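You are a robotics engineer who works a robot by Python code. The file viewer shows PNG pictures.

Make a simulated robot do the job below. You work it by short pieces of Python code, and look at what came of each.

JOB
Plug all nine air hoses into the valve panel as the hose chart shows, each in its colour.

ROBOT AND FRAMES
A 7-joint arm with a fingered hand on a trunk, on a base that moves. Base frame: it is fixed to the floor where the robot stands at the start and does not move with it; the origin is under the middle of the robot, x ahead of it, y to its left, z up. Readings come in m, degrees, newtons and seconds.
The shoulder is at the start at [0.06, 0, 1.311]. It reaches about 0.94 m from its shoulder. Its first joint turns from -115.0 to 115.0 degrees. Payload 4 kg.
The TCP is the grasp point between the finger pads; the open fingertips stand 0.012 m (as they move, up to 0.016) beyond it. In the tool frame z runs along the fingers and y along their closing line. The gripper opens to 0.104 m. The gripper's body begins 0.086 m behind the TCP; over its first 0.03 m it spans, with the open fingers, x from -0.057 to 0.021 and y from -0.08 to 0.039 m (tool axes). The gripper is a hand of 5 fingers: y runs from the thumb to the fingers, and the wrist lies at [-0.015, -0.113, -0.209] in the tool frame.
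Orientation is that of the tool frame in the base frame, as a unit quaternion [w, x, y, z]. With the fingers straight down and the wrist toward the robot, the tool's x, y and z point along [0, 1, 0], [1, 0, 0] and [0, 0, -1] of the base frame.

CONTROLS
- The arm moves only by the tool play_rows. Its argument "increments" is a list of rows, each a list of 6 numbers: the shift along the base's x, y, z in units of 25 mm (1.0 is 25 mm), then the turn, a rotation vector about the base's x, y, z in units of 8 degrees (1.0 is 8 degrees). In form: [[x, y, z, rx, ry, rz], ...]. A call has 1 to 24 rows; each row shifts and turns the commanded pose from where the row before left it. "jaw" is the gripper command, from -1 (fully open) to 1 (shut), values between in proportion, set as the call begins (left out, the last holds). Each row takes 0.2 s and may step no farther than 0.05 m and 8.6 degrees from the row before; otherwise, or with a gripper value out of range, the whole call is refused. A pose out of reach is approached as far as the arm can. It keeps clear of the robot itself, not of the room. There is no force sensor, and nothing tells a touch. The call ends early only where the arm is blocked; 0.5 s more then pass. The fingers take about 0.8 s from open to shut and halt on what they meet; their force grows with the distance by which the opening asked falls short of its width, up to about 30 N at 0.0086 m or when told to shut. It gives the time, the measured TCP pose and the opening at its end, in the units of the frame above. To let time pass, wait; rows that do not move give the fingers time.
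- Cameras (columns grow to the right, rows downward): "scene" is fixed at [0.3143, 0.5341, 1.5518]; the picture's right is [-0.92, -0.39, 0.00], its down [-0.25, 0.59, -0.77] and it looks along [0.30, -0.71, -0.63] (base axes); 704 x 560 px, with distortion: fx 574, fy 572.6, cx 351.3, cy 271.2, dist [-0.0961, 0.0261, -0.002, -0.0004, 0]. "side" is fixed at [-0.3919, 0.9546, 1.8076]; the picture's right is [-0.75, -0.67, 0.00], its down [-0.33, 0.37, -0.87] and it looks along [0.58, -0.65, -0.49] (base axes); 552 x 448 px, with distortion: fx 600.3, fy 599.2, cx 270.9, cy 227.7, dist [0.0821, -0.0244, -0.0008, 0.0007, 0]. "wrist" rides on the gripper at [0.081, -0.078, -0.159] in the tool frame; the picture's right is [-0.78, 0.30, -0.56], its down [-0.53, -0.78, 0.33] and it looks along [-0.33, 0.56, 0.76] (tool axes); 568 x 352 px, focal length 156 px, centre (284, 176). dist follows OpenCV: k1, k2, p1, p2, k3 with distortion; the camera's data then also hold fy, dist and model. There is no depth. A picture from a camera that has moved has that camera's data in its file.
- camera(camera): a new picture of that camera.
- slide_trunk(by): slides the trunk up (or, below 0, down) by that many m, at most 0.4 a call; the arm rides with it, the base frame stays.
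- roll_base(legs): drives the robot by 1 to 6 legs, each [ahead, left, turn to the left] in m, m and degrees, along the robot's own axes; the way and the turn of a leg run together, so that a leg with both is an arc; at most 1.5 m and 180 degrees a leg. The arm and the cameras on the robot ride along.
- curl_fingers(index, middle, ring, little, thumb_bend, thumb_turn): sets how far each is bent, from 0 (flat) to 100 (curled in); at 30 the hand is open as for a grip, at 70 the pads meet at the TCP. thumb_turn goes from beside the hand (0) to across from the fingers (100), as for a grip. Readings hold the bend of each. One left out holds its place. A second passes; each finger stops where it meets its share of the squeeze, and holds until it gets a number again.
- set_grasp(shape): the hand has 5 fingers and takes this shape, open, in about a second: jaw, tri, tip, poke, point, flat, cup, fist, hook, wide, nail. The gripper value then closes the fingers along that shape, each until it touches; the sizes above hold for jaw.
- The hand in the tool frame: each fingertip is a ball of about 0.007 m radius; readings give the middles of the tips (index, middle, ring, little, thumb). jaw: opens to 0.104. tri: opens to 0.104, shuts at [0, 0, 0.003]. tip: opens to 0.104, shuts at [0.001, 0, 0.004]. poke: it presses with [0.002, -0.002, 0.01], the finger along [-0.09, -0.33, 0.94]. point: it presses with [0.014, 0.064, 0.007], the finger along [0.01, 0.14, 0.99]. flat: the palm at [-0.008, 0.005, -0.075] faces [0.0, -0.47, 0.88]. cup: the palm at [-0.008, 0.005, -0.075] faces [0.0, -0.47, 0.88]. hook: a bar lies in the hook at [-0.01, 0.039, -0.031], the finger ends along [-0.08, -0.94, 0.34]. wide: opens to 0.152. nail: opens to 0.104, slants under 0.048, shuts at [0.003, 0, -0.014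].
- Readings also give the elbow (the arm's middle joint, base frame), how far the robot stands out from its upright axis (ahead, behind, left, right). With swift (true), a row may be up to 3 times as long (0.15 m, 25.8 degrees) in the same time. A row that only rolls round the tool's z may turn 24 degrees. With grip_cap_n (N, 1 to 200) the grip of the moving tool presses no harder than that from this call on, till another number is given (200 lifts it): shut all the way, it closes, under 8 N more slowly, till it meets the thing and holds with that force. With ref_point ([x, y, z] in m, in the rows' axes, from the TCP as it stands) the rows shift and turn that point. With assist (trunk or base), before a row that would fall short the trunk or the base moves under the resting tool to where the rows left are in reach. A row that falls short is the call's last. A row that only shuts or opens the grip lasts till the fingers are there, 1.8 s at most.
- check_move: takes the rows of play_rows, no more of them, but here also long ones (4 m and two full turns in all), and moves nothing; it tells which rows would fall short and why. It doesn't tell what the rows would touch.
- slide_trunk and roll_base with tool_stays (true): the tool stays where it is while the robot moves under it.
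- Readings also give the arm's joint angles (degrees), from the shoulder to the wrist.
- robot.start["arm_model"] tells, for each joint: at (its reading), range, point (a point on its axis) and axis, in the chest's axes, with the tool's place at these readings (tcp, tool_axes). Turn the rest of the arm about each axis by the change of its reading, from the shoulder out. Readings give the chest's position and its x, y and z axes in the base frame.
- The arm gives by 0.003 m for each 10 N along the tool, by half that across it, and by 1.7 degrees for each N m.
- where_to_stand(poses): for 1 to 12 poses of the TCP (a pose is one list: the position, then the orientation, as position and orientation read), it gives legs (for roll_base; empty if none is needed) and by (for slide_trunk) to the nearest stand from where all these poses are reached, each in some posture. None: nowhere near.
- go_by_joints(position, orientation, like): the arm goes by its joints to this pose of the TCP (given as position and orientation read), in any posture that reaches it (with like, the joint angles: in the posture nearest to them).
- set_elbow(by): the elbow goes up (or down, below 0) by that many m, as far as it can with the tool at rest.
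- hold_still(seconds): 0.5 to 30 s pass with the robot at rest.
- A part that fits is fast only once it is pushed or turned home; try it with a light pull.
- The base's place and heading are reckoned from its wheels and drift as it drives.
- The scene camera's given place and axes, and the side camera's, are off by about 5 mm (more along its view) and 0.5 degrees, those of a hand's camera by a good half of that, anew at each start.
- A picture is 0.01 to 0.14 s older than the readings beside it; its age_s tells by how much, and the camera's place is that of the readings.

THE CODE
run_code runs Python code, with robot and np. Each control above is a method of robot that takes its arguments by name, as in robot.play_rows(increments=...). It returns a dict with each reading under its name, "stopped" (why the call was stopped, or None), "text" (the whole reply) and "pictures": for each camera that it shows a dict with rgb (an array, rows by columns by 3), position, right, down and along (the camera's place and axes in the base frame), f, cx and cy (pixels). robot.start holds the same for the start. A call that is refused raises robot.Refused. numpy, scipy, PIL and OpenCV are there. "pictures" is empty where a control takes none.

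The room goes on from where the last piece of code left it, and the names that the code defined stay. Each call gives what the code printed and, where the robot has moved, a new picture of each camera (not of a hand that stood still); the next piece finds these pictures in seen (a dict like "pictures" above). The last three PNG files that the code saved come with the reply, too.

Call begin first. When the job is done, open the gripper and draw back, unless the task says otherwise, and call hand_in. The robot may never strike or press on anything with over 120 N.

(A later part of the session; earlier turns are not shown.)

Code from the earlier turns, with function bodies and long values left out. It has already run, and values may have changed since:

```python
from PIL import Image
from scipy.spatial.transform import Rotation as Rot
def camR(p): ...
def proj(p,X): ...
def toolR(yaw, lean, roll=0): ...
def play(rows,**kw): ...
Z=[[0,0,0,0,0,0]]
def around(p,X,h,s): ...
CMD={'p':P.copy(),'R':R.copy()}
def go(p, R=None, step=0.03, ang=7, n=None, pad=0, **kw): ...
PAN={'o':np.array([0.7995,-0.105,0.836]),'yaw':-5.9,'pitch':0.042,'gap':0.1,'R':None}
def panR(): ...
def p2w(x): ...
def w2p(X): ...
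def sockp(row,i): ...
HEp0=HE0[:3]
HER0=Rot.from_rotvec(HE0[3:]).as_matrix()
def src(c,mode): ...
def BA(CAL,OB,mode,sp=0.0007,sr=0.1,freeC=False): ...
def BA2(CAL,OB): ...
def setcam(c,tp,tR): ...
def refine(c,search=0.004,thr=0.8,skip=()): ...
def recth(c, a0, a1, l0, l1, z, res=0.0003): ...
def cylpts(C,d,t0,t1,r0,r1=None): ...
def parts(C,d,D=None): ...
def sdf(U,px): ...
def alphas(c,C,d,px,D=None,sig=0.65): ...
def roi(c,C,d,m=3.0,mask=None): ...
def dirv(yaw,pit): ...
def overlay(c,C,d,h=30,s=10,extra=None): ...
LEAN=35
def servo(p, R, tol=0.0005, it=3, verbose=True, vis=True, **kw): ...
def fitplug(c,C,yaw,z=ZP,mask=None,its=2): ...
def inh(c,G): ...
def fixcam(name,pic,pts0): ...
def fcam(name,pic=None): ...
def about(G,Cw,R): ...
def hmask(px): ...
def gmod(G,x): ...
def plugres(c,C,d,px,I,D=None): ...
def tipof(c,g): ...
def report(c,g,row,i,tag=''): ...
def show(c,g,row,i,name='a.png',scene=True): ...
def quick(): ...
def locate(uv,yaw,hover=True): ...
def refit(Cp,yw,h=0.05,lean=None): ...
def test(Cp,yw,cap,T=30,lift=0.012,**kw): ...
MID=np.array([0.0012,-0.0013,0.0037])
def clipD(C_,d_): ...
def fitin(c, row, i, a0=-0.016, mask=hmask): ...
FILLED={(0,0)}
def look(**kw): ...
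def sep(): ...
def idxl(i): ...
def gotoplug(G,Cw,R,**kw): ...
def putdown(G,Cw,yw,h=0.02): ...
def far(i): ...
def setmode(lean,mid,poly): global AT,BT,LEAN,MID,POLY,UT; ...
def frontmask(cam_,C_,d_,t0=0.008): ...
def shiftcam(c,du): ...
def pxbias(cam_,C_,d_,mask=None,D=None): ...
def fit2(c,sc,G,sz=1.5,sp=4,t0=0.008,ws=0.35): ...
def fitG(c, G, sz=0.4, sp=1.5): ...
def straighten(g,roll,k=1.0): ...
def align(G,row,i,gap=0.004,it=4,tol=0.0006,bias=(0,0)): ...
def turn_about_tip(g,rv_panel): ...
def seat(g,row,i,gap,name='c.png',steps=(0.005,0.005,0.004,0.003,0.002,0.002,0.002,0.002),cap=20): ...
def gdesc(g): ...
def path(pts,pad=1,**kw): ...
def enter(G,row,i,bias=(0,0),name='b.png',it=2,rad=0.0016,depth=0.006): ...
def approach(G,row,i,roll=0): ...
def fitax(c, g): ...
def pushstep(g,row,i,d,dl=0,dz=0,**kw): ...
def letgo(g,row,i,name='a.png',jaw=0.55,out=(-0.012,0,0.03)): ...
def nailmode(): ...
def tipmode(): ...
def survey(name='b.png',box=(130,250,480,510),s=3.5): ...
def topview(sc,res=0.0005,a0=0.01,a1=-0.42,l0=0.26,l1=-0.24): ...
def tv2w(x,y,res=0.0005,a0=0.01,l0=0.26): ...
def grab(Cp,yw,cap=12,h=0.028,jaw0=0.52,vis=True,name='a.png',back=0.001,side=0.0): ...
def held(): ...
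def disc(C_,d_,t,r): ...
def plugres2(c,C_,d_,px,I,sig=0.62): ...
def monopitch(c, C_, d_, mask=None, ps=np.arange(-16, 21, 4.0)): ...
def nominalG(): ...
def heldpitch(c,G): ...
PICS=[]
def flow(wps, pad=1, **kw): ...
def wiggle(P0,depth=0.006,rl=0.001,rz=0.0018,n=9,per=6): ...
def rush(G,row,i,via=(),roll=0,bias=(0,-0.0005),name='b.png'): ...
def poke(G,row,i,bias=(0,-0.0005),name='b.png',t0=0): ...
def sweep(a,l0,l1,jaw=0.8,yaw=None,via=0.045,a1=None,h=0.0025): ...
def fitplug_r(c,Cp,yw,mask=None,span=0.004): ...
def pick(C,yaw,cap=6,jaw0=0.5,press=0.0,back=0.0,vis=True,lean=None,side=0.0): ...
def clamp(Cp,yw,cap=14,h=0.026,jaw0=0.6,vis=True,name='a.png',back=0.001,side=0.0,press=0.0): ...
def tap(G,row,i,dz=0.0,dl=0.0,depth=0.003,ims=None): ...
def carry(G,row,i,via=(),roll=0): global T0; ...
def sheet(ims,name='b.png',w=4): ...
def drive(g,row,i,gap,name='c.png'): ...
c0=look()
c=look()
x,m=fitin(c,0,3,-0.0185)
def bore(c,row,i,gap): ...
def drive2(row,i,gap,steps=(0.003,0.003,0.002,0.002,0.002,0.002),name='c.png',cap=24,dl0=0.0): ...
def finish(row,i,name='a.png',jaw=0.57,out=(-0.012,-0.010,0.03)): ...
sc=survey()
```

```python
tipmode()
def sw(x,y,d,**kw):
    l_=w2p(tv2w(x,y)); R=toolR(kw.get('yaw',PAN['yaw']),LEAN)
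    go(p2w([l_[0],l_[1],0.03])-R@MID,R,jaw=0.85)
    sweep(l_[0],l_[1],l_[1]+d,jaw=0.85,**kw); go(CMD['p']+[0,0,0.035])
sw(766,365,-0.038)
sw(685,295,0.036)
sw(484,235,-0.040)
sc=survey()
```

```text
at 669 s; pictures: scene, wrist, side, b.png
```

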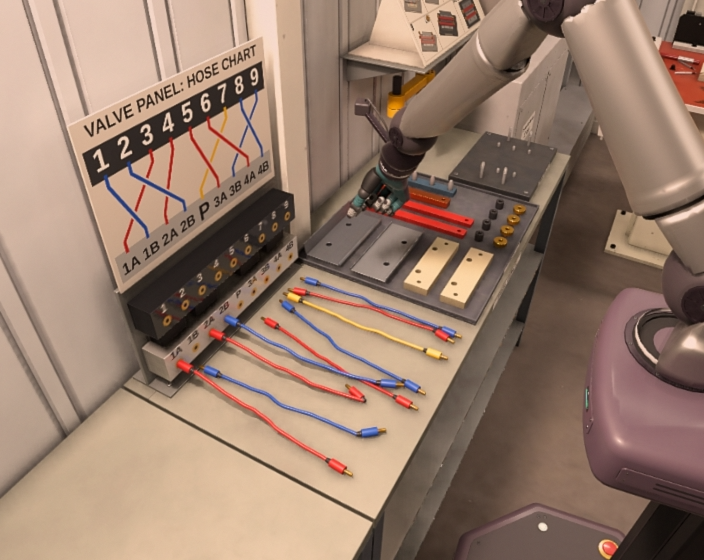

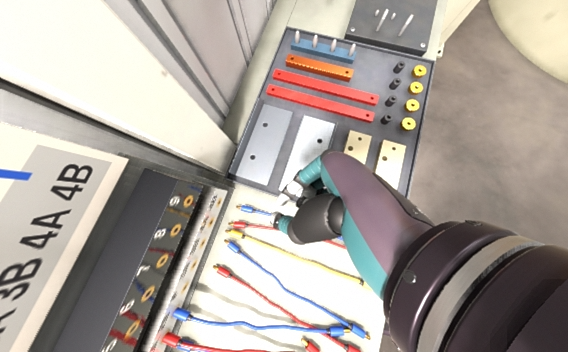

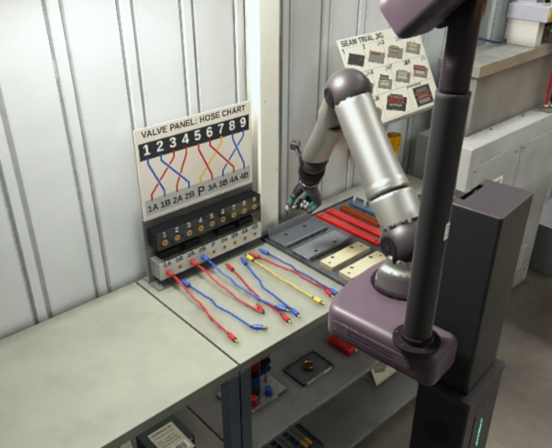

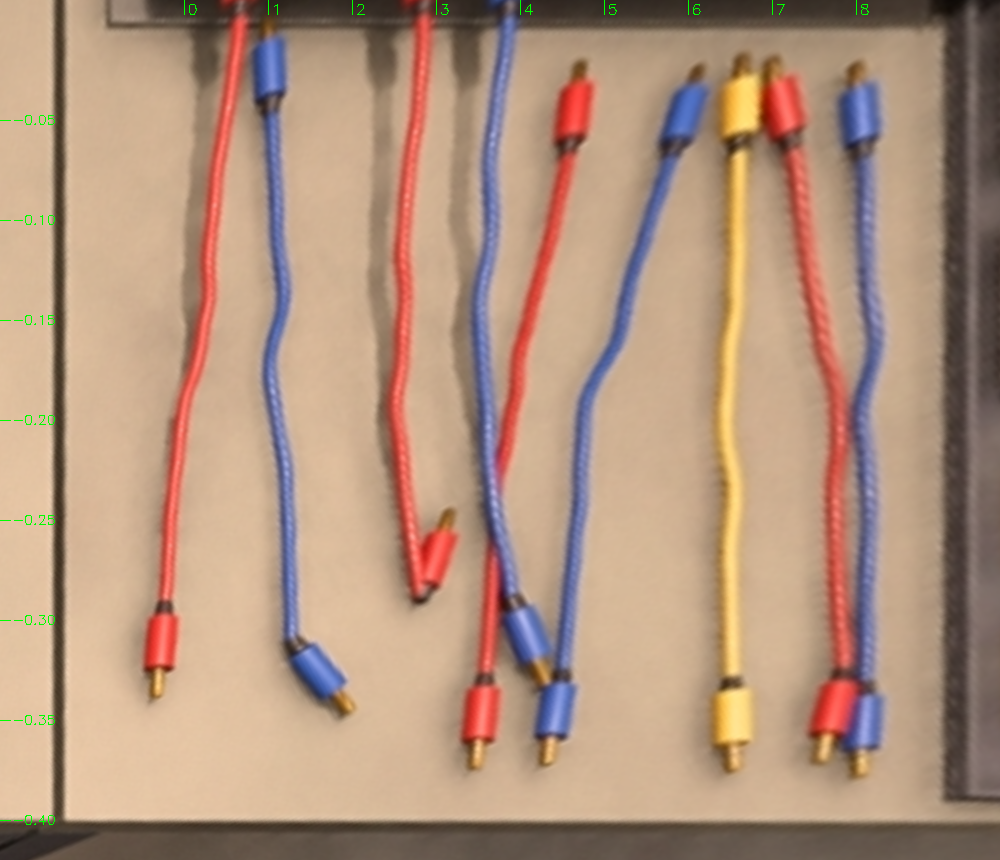

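```python
def shove(x,y,d,yaw=None,off=0.020):
    l_=w2p(tv2w(x,y)); s=np.sign(d); R=toolR(PAN['yaw'] if yaw is None else yaw,LEAN)
    go(p2w([l_[0],l_[1]-s*off,0.03])-R@MID,R,jaw=0.98,grip_cap_n=5)
    sweep(l_[0],l_[1]-s*off,l_[1]+d-s*0.016,jaw=0.98,yaw=yaw); go(CMD['p']+[0,0,0.035])
shove(663,185,0.033,off=0.018)
sw(797,170,-0.026)
sc=survey()
```

```text
at 690 s; pictures: scene, wrist, side, b.png
```

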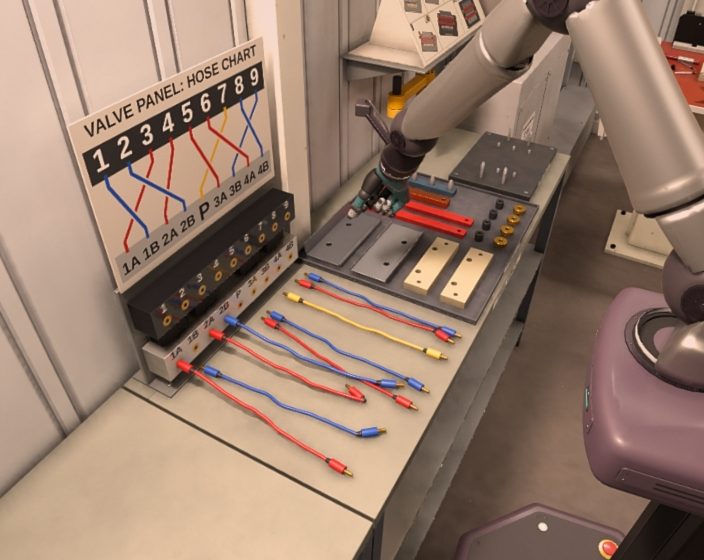

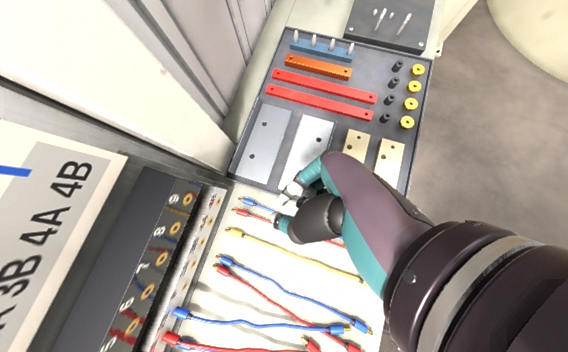

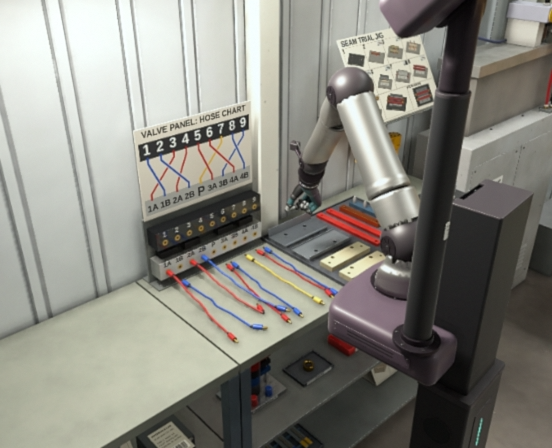

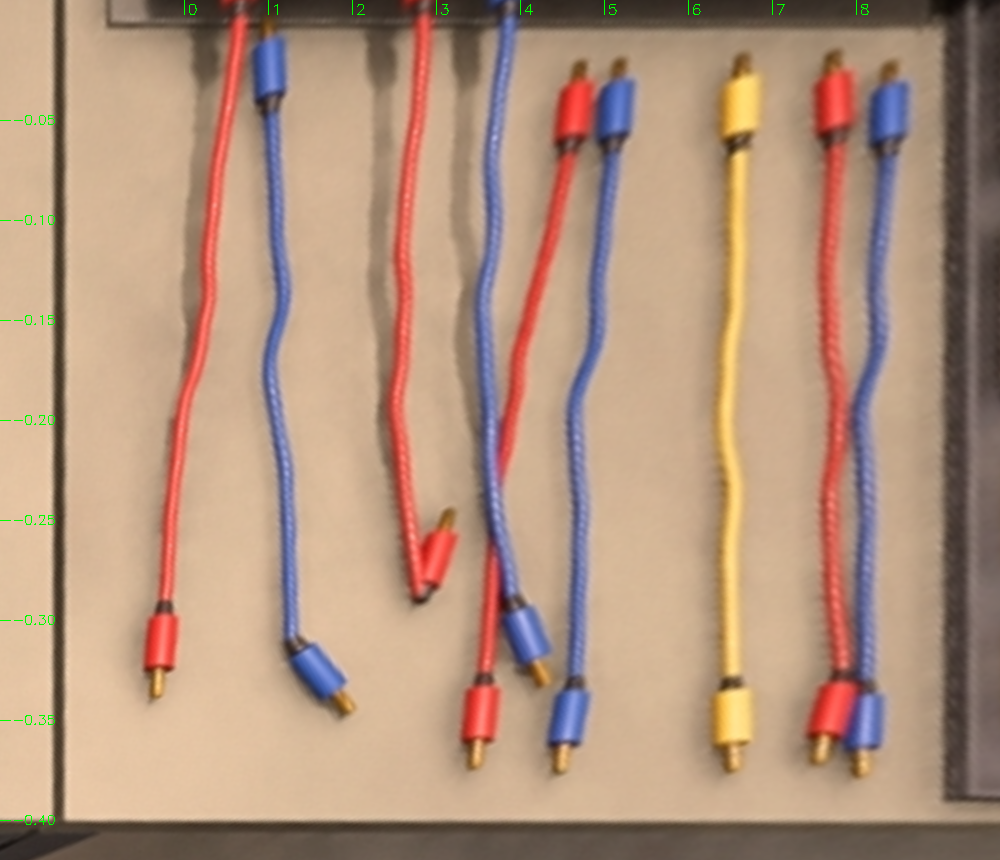

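```python
go(p2w([-0.09,idxl(6.6),0.06]),toolR(-6,26))
nailmode()
Cp=tv2w(740,106); R=toolR(-7,LEAN)
go(Cp+[-0.005,0.004,0.05]-R@MID,R)
G=clamp(Cp,-8,cap=13,jaw0=0.58,side=0.0015,back=0.002)
carry(G,0,4,via=[(-0.05,idxl(6.2),0.005),(-0.046,idxl(4.3),0.008)],roll=24)
ims=[]; g,gap=tap(G,0,4,0.0005,ims=ims); sheet(ims)
```

```text
refit [-3.2  1.  -0. ] 2.0 0.78
 low refit [-0.2  0.1  0. ] -0.4 0.93
 pick err [ 1.   0.7 -0.4]
 at bench: mid-plug mm [-1.8  1.8  1.5] cmd-est [ 2.8 -0.1 -2.6]
 closed [ 0.0036  0.0104 -0.0129] [ 0.0024 -0.0134 -0.0157] plug-MID (f,l,u) [ 1.9 -1.7 -1.4]
 gripped sep 0.0238 fit [0.3 0.2 0.  3.8 0. ]
before tip(a,l,z)mm [-7.6  2.4  0.1] yaw,pitch [0.6 0.4] cmd-est [ 2.6 -0.3 -1.1] gw 0.008 n 3
   tap tip(a,l,z)mm [ 0.7 -1.5  0.4] yaw,pitch [0.6 0.3] cmd-est [ 4.9  1.4 -1. ] gw 0.0081 n 1
      dz 0.5 in-hand [ 0.6  0.7  0.  -2.8  0. ] GAP 13.5 slip [-0.7 -0.1  0.8] sep 0.0234 t 5.1
at 708 s; pictures: scene, wrist, side, a.png, b.png
```

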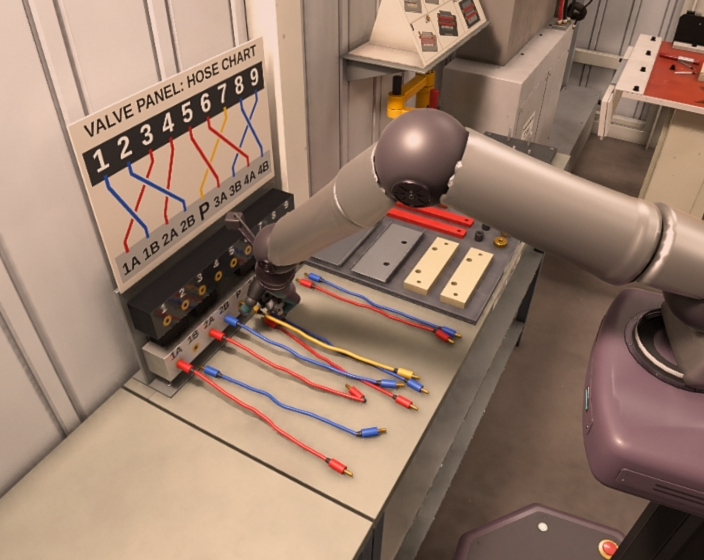

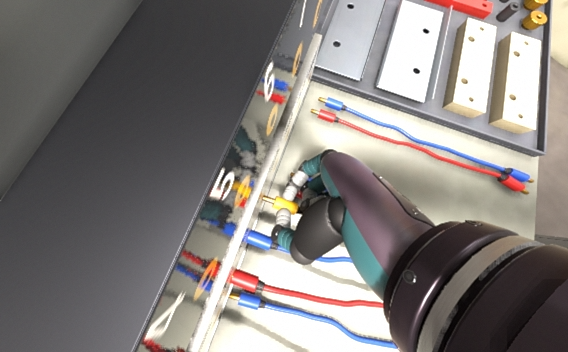

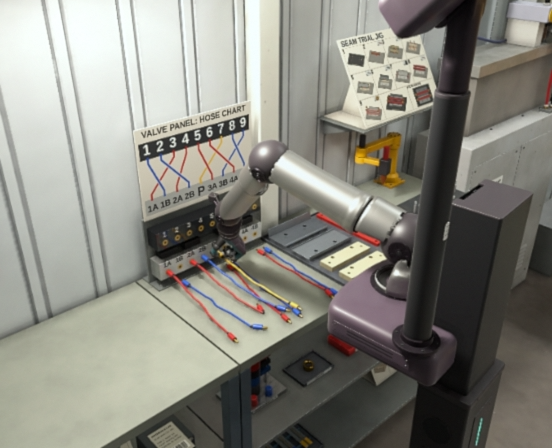

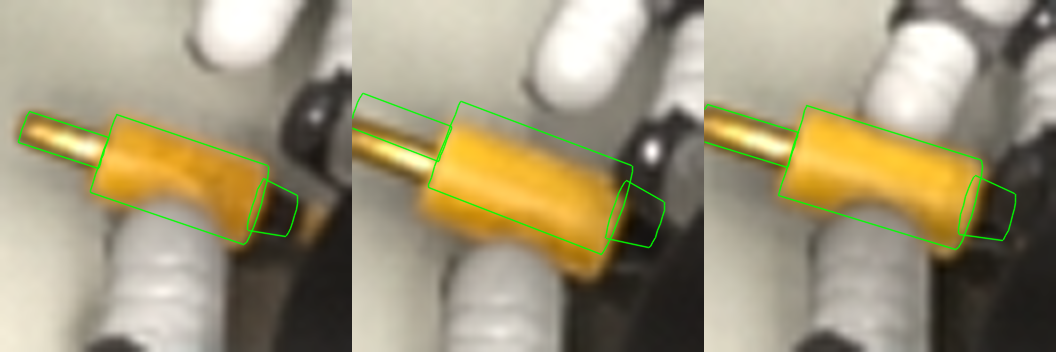

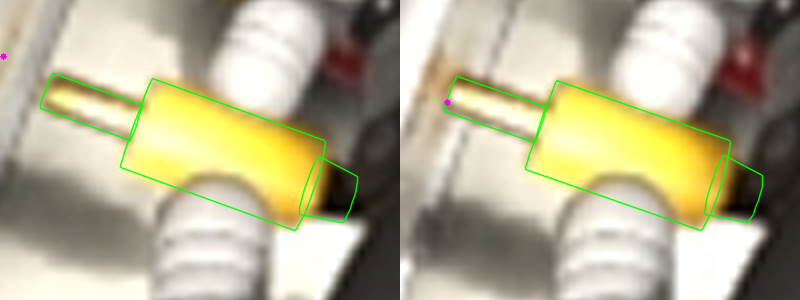

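```python
import inspect
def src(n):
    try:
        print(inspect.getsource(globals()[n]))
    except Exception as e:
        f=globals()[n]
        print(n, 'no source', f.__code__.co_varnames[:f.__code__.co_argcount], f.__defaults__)
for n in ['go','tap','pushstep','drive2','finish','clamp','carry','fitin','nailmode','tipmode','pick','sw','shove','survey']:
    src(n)
print(G)
print(CMD)
```

```text
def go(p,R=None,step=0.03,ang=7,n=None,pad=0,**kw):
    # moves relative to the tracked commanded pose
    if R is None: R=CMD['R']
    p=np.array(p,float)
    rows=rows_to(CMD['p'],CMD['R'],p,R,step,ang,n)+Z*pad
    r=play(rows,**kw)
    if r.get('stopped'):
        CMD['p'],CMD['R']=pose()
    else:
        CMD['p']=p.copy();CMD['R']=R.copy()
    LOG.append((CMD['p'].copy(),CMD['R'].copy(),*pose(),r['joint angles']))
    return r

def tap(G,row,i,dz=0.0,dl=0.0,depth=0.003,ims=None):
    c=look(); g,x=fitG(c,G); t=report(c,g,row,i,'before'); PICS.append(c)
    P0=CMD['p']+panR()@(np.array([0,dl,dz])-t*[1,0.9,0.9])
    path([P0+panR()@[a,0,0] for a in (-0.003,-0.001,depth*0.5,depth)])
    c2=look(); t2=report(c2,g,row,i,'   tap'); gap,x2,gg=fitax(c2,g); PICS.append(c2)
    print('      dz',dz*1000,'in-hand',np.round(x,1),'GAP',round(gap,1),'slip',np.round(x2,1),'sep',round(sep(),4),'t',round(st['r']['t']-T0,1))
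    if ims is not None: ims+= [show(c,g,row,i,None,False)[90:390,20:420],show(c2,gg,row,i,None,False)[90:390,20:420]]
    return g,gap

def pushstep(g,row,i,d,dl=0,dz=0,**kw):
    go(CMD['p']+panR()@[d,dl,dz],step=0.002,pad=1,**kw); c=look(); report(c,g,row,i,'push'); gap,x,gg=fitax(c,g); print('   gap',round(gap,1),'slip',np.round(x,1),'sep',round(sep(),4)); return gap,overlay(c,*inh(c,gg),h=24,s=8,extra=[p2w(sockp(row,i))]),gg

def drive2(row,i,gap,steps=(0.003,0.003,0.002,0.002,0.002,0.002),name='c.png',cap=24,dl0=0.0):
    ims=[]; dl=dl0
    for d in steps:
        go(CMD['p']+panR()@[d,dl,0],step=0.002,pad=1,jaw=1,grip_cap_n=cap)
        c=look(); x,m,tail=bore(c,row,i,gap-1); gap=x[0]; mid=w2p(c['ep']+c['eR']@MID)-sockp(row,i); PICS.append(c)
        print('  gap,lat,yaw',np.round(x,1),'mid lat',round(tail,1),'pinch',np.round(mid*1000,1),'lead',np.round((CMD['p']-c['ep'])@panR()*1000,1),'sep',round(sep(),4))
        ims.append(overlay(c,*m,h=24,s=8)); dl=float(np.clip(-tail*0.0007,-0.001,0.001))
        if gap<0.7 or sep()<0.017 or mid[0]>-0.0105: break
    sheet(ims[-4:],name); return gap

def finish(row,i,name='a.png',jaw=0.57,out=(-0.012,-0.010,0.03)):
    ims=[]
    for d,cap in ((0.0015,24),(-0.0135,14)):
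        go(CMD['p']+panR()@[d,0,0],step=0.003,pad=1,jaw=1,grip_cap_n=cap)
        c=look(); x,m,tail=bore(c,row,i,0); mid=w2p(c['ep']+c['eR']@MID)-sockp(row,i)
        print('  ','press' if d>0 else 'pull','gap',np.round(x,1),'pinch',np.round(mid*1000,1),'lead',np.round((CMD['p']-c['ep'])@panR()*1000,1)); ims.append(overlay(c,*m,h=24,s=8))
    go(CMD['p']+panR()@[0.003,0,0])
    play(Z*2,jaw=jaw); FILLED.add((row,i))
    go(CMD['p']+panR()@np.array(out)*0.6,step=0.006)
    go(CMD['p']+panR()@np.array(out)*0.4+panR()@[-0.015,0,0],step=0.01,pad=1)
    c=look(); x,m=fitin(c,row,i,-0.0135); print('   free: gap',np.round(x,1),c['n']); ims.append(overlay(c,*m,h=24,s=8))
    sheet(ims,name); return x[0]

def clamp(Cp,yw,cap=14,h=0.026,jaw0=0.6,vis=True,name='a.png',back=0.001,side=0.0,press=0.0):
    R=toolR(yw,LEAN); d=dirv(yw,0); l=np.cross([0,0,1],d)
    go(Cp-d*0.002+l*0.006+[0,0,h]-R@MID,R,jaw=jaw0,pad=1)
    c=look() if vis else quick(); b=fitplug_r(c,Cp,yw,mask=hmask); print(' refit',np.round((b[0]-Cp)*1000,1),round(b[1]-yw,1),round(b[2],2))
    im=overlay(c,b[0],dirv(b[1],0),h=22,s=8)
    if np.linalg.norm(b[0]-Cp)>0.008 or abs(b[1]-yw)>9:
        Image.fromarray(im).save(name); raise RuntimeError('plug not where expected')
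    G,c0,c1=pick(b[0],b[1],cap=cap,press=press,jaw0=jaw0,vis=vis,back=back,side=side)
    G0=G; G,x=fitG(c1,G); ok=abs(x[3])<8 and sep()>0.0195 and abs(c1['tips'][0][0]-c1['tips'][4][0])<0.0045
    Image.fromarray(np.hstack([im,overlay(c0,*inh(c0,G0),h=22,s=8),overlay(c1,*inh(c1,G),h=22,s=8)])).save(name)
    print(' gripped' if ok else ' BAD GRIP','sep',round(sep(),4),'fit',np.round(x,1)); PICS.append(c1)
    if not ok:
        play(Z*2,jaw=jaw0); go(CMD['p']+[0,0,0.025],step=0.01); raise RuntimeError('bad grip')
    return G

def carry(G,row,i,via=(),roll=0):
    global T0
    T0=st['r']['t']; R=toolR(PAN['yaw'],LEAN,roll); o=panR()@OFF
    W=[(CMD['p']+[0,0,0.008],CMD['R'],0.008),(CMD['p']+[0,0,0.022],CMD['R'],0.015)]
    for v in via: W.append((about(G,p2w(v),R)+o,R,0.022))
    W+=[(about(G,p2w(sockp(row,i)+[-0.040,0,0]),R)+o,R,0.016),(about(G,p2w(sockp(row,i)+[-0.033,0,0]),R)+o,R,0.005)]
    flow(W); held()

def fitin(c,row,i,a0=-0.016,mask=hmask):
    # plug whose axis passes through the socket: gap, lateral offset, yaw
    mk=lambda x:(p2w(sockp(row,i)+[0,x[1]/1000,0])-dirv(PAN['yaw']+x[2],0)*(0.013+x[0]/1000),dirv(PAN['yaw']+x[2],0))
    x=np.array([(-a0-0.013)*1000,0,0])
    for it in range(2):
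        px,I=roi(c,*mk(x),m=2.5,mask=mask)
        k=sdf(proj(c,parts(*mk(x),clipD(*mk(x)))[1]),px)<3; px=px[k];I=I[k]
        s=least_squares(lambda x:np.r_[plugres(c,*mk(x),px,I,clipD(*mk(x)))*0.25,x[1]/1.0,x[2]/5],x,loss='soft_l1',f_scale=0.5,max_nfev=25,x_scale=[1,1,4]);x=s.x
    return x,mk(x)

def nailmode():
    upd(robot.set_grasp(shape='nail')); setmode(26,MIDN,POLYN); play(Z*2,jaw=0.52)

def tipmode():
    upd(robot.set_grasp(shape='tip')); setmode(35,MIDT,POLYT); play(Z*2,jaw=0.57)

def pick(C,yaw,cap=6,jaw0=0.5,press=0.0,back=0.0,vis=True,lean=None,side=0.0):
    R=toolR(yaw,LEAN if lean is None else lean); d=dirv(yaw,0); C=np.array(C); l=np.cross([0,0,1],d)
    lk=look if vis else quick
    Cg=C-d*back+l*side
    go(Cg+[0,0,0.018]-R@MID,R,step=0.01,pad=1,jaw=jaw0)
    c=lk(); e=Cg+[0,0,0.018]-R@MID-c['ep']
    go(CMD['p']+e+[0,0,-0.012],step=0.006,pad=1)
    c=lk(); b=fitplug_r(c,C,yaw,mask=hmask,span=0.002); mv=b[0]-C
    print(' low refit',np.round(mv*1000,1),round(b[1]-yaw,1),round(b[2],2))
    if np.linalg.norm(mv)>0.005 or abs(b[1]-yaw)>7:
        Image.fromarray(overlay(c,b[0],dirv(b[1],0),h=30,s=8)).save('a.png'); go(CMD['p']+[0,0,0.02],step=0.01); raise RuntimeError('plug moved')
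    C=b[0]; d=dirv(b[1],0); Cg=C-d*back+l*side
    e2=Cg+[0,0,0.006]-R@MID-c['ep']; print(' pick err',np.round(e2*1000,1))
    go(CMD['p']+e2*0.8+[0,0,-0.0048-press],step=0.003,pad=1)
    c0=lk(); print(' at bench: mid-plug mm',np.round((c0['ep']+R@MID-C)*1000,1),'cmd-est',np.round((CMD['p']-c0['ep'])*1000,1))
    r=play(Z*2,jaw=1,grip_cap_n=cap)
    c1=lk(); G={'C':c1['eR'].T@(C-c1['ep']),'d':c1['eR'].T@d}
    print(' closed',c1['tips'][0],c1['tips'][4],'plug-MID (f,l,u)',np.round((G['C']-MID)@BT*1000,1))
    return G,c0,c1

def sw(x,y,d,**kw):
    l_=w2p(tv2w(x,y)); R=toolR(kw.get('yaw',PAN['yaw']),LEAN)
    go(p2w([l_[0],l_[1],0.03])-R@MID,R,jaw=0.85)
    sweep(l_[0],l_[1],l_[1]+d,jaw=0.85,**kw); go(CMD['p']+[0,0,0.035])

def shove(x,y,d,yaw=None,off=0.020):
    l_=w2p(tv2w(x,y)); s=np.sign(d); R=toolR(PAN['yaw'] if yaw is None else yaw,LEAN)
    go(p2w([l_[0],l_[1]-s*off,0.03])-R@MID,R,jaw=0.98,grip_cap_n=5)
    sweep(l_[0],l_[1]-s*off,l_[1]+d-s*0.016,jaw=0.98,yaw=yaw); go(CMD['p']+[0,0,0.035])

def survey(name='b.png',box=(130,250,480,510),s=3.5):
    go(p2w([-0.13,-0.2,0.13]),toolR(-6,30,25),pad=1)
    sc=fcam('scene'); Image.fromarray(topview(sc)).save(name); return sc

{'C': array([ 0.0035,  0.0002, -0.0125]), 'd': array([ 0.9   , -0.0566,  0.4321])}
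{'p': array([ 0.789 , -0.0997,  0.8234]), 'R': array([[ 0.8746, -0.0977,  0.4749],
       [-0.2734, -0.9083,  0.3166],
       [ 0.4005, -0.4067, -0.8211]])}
at 708 s; pictures: none, as the robot has not moved
```

```python
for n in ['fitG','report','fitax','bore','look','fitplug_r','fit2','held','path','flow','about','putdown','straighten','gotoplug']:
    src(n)
go(CMD['p']+panR()@[-0.008,0,0],step=0.004,pad=1)
ims=[]
g,gap=tap(G,0,4,0.0003,0.001,ims=ims)
sheet(ims,'a.png')
```

```text
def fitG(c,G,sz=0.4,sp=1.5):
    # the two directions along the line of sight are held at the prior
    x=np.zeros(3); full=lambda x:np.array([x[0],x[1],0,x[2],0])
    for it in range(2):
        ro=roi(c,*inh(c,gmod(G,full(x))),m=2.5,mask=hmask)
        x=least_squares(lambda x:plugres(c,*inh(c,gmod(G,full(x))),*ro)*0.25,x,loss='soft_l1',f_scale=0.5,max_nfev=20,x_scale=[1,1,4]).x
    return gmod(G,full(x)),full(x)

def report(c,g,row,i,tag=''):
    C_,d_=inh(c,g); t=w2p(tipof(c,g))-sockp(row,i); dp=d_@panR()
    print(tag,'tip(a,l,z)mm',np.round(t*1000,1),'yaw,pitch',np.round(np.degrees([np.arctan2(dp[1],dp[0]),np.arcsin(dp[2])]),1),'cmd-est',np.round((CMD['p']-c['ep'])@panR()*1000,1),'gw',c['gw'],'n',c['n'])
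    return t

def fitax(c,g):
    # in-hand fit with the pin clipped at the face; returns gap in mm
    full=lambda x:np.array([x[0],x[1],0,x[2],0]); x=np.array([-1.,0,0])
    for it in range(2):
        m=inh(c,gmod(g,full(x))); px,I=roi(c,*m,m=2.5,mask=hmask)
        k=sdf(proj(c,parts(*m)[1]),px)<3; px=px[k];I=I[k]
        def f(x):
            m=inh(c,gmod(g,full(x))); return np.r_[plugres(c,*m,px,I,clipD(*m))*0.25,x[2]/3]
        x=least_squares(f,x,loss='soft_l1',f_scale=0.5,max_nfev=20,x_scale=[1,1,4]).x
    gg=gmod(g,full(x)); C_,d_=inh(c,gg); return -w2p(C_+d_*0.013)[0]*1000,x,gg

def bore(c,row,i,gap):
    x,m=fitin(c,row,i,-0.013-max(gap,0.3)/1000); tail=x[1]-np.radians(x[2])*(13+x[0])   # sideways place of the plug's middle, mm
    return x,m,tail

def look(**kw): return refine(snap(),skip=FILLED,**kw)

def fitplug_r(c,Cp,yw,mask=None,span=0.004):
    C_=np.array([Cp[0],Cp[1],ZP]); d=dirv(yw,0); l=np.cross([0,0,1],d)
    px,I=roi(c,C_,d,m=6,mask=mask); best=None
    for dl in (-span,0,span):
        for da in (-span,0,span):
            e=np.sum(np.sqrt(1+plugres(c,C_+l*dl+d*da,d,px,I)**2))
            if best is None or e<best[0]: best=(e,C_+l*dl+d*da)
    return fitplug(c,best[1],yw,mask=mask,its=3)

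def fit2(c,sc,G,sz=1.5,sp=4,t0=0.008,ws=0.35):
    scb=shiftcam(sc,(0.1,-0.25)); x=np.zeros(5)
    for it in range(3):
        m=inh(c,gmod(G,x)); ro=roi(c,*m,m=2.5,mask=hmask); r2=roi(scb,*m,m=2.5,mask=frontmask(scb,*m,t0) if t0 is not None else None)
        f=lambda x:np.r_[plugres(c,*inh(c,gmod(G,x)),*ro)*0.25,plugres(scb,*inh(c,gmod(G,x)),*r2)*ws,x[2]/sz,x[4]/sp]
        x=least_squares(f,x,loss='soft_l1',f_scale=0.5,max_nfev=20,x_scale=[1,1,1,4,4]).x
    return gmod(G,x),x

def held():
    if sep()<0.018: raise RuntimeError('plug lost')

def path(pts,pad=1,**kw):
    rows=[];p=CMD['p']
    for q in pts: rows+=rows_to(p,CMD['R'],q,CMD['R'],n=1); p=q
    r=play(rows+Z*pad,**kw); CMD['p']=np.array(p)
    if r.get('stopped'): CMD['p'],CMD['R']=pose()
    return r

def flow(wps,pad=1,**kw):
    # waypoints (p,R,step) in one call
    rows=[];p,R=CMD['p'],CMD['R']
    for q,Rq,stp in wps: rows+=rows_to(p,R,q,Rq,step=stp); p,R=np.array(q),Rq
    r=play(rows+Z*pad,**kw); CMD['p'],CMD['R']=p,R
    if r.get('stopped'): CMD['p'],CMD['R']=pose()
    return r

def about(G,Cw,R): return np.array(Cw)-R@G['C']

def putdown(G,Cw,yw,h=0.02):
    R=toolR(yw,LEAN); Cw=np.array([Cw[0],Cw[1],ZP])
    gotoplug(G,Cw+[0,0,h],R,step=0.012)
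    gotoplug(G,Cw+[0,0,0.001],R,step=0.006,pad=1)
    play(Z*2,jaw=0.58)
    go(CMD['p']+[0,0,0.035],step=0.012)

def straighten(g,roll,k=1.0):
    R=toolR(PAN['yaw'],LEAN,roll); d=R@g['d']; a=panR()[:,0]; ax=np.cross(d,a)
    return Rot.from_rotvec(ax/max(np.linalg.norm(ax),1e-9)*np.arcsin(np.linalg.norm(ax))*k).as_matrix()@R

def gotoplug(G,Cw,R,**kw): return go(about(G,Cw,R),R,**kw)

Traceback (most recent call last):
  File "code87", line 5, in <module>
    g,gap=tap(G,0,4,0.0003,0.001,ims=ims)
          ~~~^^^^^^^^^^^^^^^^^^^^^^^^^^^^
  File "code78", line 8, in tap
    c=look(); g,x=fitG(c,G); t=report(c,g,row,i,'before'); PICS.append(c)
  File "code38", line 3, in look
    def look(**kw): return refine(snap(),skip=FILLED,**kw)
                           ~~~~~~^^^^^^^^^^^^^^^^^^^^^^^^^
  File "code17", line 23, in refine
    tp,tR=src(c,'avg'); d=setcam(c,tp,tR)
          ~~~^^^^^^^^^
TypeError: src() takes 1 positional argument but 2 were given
at 709 s; pictures: scene, wrist, side
```

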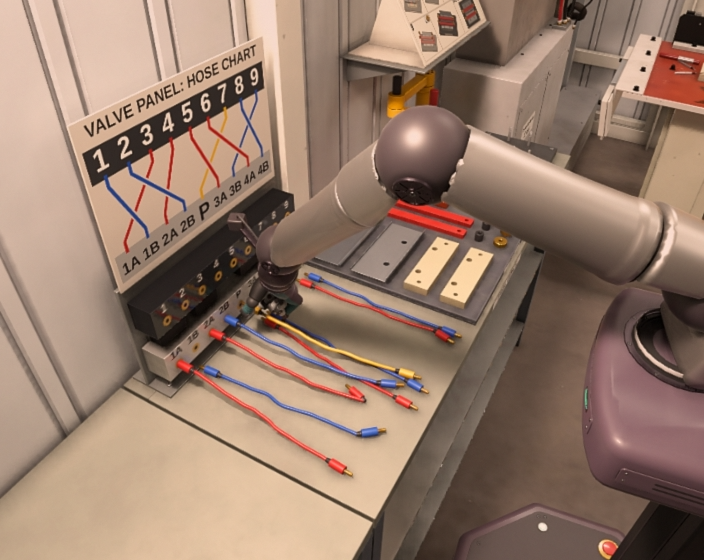

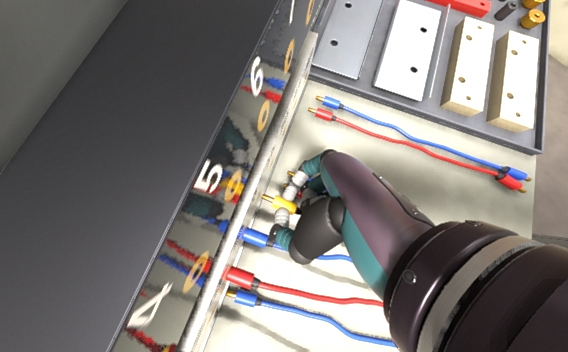

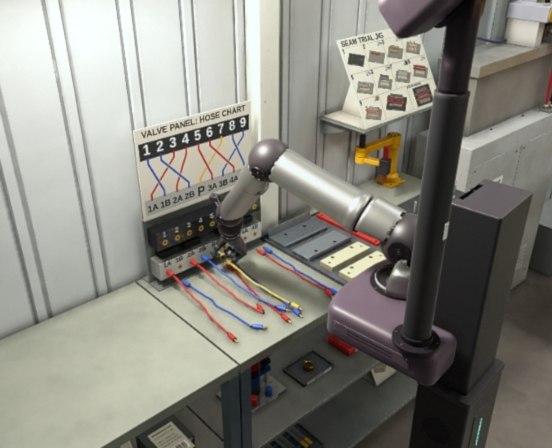

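```python
import linecache,re
showsrc=src
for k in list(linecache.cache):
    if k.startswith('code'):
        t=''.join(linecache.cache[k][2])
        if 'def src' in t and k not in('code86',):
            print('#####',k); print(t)
showsrc('refine'); showsrc('snap')
```

```text
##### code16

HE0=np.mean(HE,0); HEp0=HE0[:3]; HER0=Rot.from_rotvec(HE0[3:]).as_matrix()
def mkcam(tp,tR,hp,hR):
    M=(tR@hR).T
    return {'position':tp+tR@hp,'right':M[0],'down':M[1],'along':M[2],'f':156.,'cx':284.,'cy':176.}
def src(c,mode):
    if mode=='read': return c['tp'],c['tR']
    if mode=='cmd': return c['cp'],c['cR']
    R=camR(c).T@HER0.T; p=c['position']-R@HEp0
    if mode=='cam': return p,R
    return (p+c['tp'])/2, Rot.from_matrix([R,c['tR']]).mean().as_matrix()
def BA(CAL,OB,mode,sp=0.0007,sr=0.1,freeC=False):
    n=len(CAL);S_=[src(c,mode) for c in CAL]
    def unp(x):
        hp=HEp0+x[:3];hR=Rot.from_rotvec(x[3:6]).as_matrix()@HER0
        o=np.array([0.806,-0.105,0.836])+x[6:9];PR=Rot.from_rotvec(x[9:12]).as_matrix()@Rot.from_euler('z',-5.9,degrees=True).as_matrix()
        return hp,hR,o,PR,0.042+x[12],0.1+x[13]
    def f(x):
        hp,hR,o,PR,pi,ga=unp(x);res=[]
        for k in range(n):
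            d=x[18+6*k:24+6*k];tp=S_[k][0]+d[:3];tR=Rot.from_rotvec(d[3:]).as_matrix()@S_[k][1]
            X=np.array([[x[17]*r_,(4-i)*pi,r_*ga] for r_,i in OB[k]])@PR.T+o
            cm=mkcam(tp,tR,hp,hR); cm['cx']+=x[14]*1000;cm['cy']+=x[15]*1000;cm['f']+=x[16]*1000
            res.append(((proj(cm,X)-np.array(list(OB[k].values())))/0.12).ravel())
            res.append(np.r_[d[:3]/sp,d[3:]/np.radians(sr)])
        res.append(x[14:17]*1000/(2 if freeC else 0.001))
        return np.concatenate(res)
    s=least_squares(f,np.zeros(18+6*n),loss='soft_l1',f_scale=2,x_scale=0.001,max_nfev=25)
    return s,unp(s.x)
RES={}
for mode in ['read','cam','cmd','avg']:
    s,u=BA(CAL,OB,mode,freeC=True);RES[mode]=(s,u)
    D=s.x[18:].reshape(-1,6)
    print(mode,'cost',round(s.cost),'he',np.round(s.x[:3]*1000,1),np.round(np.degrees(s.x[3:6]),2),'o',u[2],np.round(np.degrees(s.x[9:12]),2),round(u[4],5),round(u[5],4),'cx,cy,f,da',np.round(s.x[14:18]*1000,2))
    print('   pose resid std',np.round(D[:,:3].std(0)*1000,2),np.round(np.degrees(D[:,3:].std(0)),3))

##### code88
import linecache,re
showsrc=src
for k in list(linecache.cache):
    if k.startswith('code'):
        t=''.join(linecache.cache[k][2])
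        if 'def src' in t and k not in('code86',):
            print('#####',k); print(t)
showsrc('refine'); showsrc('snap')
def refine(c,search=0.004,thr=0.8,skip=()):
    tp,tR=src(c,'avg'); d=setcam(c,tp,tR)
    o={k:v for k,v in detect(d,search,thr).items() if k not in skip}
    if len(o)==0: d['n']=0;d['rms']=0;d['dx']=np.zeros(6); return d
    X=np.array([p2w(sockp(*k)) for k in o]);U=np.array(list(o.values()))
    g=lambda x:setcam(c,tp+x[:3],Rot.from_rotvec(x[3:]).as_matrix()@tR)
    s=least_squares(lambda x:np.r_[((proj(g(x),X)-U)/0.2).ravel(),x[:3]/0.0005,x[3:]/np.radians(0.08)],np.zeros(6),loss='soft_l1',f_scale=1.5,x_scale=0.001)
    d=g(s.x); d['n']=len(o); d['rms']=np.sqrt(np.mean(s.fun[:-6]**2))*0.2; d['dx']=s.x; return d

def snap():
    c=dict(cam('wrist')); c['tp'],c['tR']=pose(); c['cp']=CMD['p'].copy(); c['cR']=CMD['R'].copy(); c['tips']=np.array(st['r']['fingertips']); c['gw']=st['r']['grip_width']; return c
at 709 s; pictures: none, as the robot has not moved
```

```python
def src(c,mode):
    if mode=='read': return c['tp'],c['tR']
    if mode=='cmd': return c['cp'],c['cR']
    R=camR(c).T@HER0.T; p=c['position']-R@HEp0
    if mode=='cam': return p,R
    return (p+c['tp'])/2, Rot.from_matrix([R,c['tR']]).mean().as_matrix()
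ims=[]
g,gap=tap(G,0,4,0.0003,0.001,ims=ims)
sheet(ims,'a.png')
```

```text
before tip(a,l,z)mm [-4.3 -2.2  0.1] yaw,pitch [-3.5 -1.4] cmd-est [ 2.1  0.4 -1.4] gw 0.0079 n 2
   tap tip(a,l,z)mm [ 0.1 -0.5  0.5] yaw,pitch [-3.7 -1.5] cmd-est [ 5.   1.6 -1.5] gw 0.0079 n 1
      dz 0.3 in-hand [ 0.9  0.9  0.  -7.3  0. ] GAP 13.9 slip [-0.6 -0.1  1.5] sep 0.0231 t 7.7
at 710 s; pictures: scene, wrist, side, a.png
```

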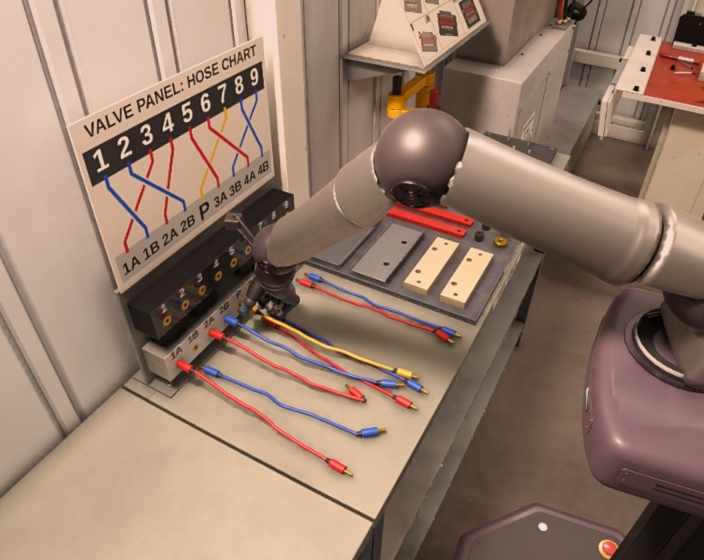

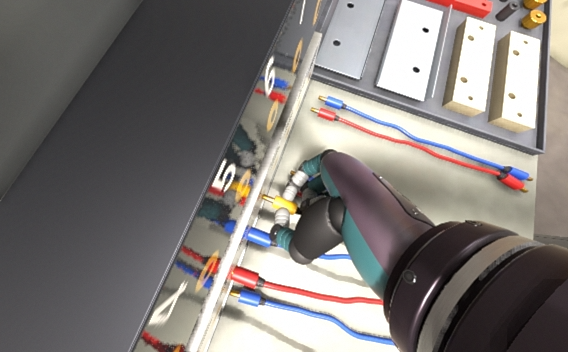

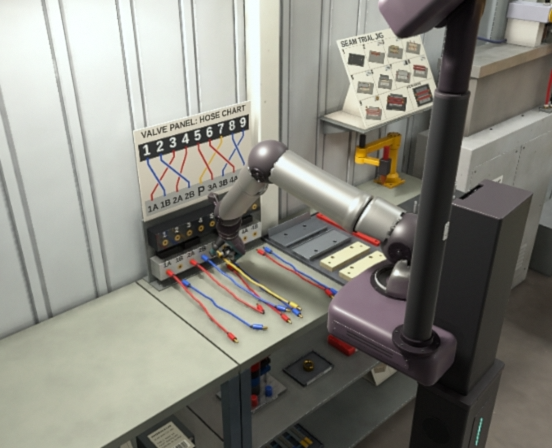

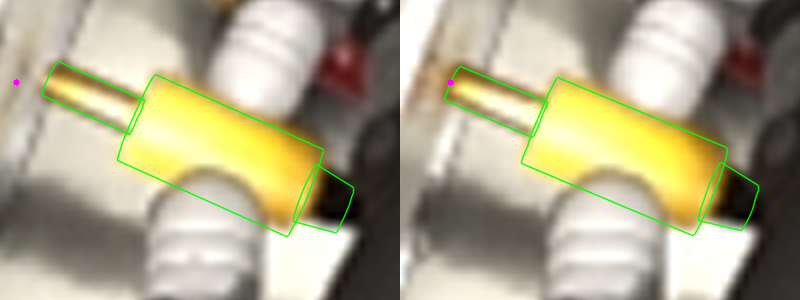

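```python
go(CMD['p']+panR()@[-0.008,0,0],step=0.004,pad=1)
c=look(); sc=fcam('scene')
g2,x=fit2(c,sc,g); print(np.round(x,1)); report(c,g2,0,4,'2view')
scb=shiftcam(sc,(0.1,-0.25))
Image.fromarray(np.hstack([overlay(scb,*inh(c,g2),h=22,s=10,extra=[p2w(sockp(0,4))]),overlay(c,*inh(c,g2),h=22,s=10,extra=[p2w(sockp(0,4))])])).save('a.png')
showsrc('overlay');showsrc('show');showsrc('fcam');showsrc('gmod')
```

```text
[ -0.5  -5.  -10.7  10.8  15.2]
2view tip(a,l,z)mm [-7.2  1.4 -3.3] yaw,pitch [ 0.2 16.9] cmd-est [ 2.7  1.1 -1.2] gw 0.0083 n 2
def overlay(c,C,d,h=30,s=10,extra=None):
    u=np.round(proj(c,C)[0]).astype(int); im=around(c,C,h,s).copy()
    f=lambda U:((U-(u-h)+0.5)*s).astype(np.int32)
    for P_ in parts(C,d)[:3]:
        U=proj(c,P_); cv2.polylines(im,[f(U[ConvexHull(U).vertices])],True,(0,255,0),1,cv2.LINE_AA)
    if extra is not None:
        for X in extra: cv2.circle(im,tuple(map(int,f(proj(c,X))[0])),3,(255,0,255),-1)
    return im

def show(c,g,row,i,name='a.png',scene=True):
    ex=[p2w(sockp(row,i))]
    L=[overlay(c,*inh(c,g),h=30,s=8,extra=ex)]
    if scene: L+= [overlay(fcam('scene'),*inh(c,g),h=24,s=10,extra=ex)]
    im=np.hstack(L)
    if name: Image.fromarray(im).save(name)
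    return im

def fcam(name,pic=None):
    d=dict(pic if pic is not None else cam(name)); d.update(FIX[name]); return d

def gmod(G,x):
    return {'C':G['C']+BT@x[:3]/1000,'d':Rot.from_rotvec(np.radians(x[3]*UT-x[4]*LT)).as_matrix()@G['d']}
at 711 s; pictures: scene, wrist, side, a.png
```

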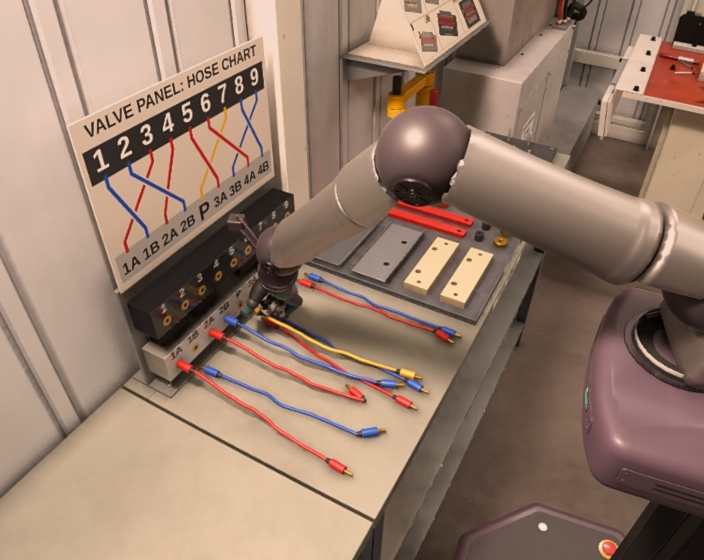

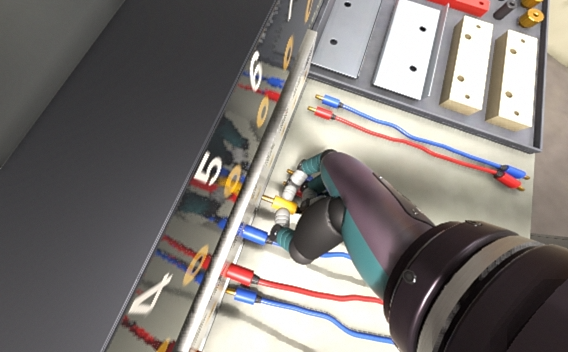

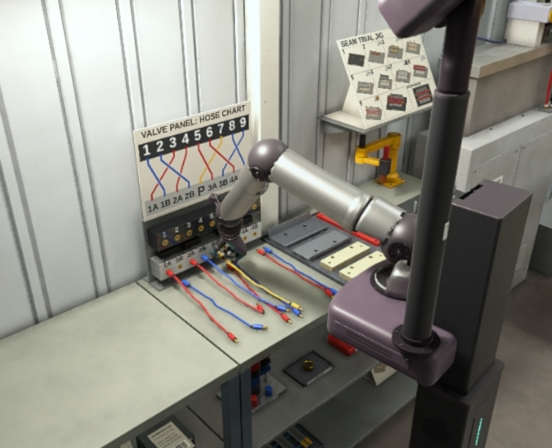

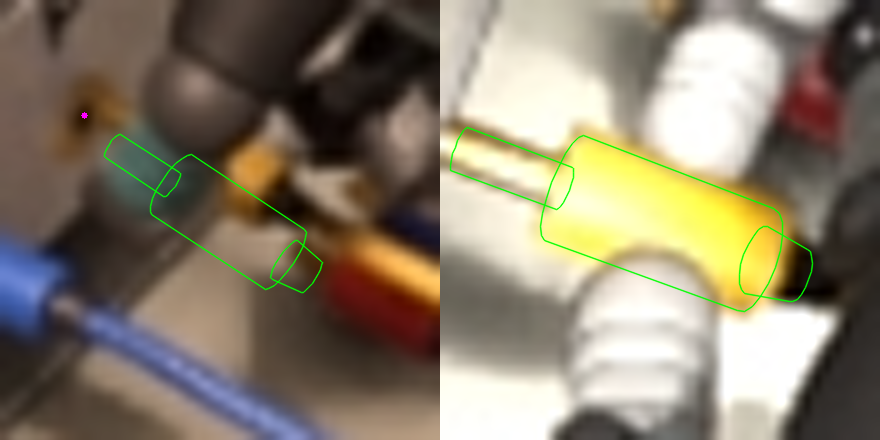

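```python
g1,x=fitG(c,g); print(np.round(x,1)); report(c,g1,0,4,'1view')
a1=overlay(scb,*inh(c,g1),h=16,s=14,extra=[p2w(sockp(0,4))])
a2=around(scb,inh(c,g1)[0],16,14)
Image.fromarray(np.hstack([a1,a2])).save('a.png')
t=tipof(c,g1)
for v in np.eye(3): print(np.round(proj(scb,t+panR()@v*0.001)[0]-proj(scb,t)[0],2), np.round(proj(c,t+panR()@v*0.001)[0]-proj(c,t)[0],2))
print(w2p(c['position'])-sockp(0,4))
```

```text
[-0.3 -0.3  0.   3.4  0. ]
1view tip(a,l,z)mm [-5.8  1.2  0.7] yaw,pitch [-0.4  0. ] cmd-est [ 2.7  1.1 -1.2] gw 0.0083 n 2
[-0.43 -0.18] [-0.82 -0.31]
[-0.33  0.32] [-0.32  0.83]
[-0.06 -0.4 ] [-0.09 -0.04]
[-0.0261  0.0027  0.1803]
at 711 s; pictures: a.png
```

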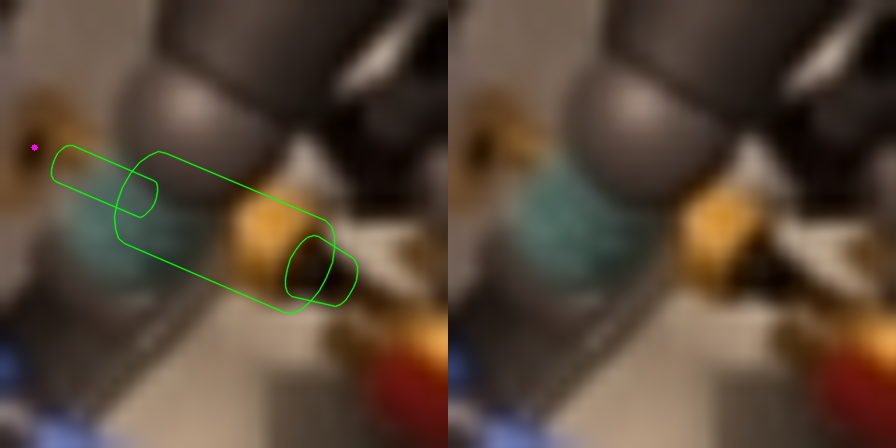

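```python
ims=[]
g,gap=tap(g1,0,4,-0.0023,0.0005,ims=ims)
sc=fcam('scene'); scb=shiftcam(sc,(0.1,-0.25)); c=PICS[-1]
sheet(ims,'a.png')
Image.fromarray(np.hstack([overlay(scb,*inh(c,g),h=16,s=14,extra=[p2w(sockp(0,4))]),around(scb,inh(c,g)[0],16,14)])).save('b.png')
```

```text
before tip(a,l,z)mm [-5.9  1.1  0.5] yaw,pitch [-0.5 -0.1] cmd-est [ 2.8  1.3 -1.1] gw 0.0083 n 3
   tap tip(a,l,z)mm [ 0.5  1.4 -3.4] yaw,pitch [-0.6 -0.2] cmd-est [5.2 0.5 0. ] gw 0.0085 n 1
      dz -2.3 in-hand [ 0.   0.   0.  -0.1  0. ] GAP 13.6 slip [-0.6 -0.2  1.8] sep 0.0231 t 10.0
at 712 s; pictures: scene, wrist, side, a.png, b.png
```

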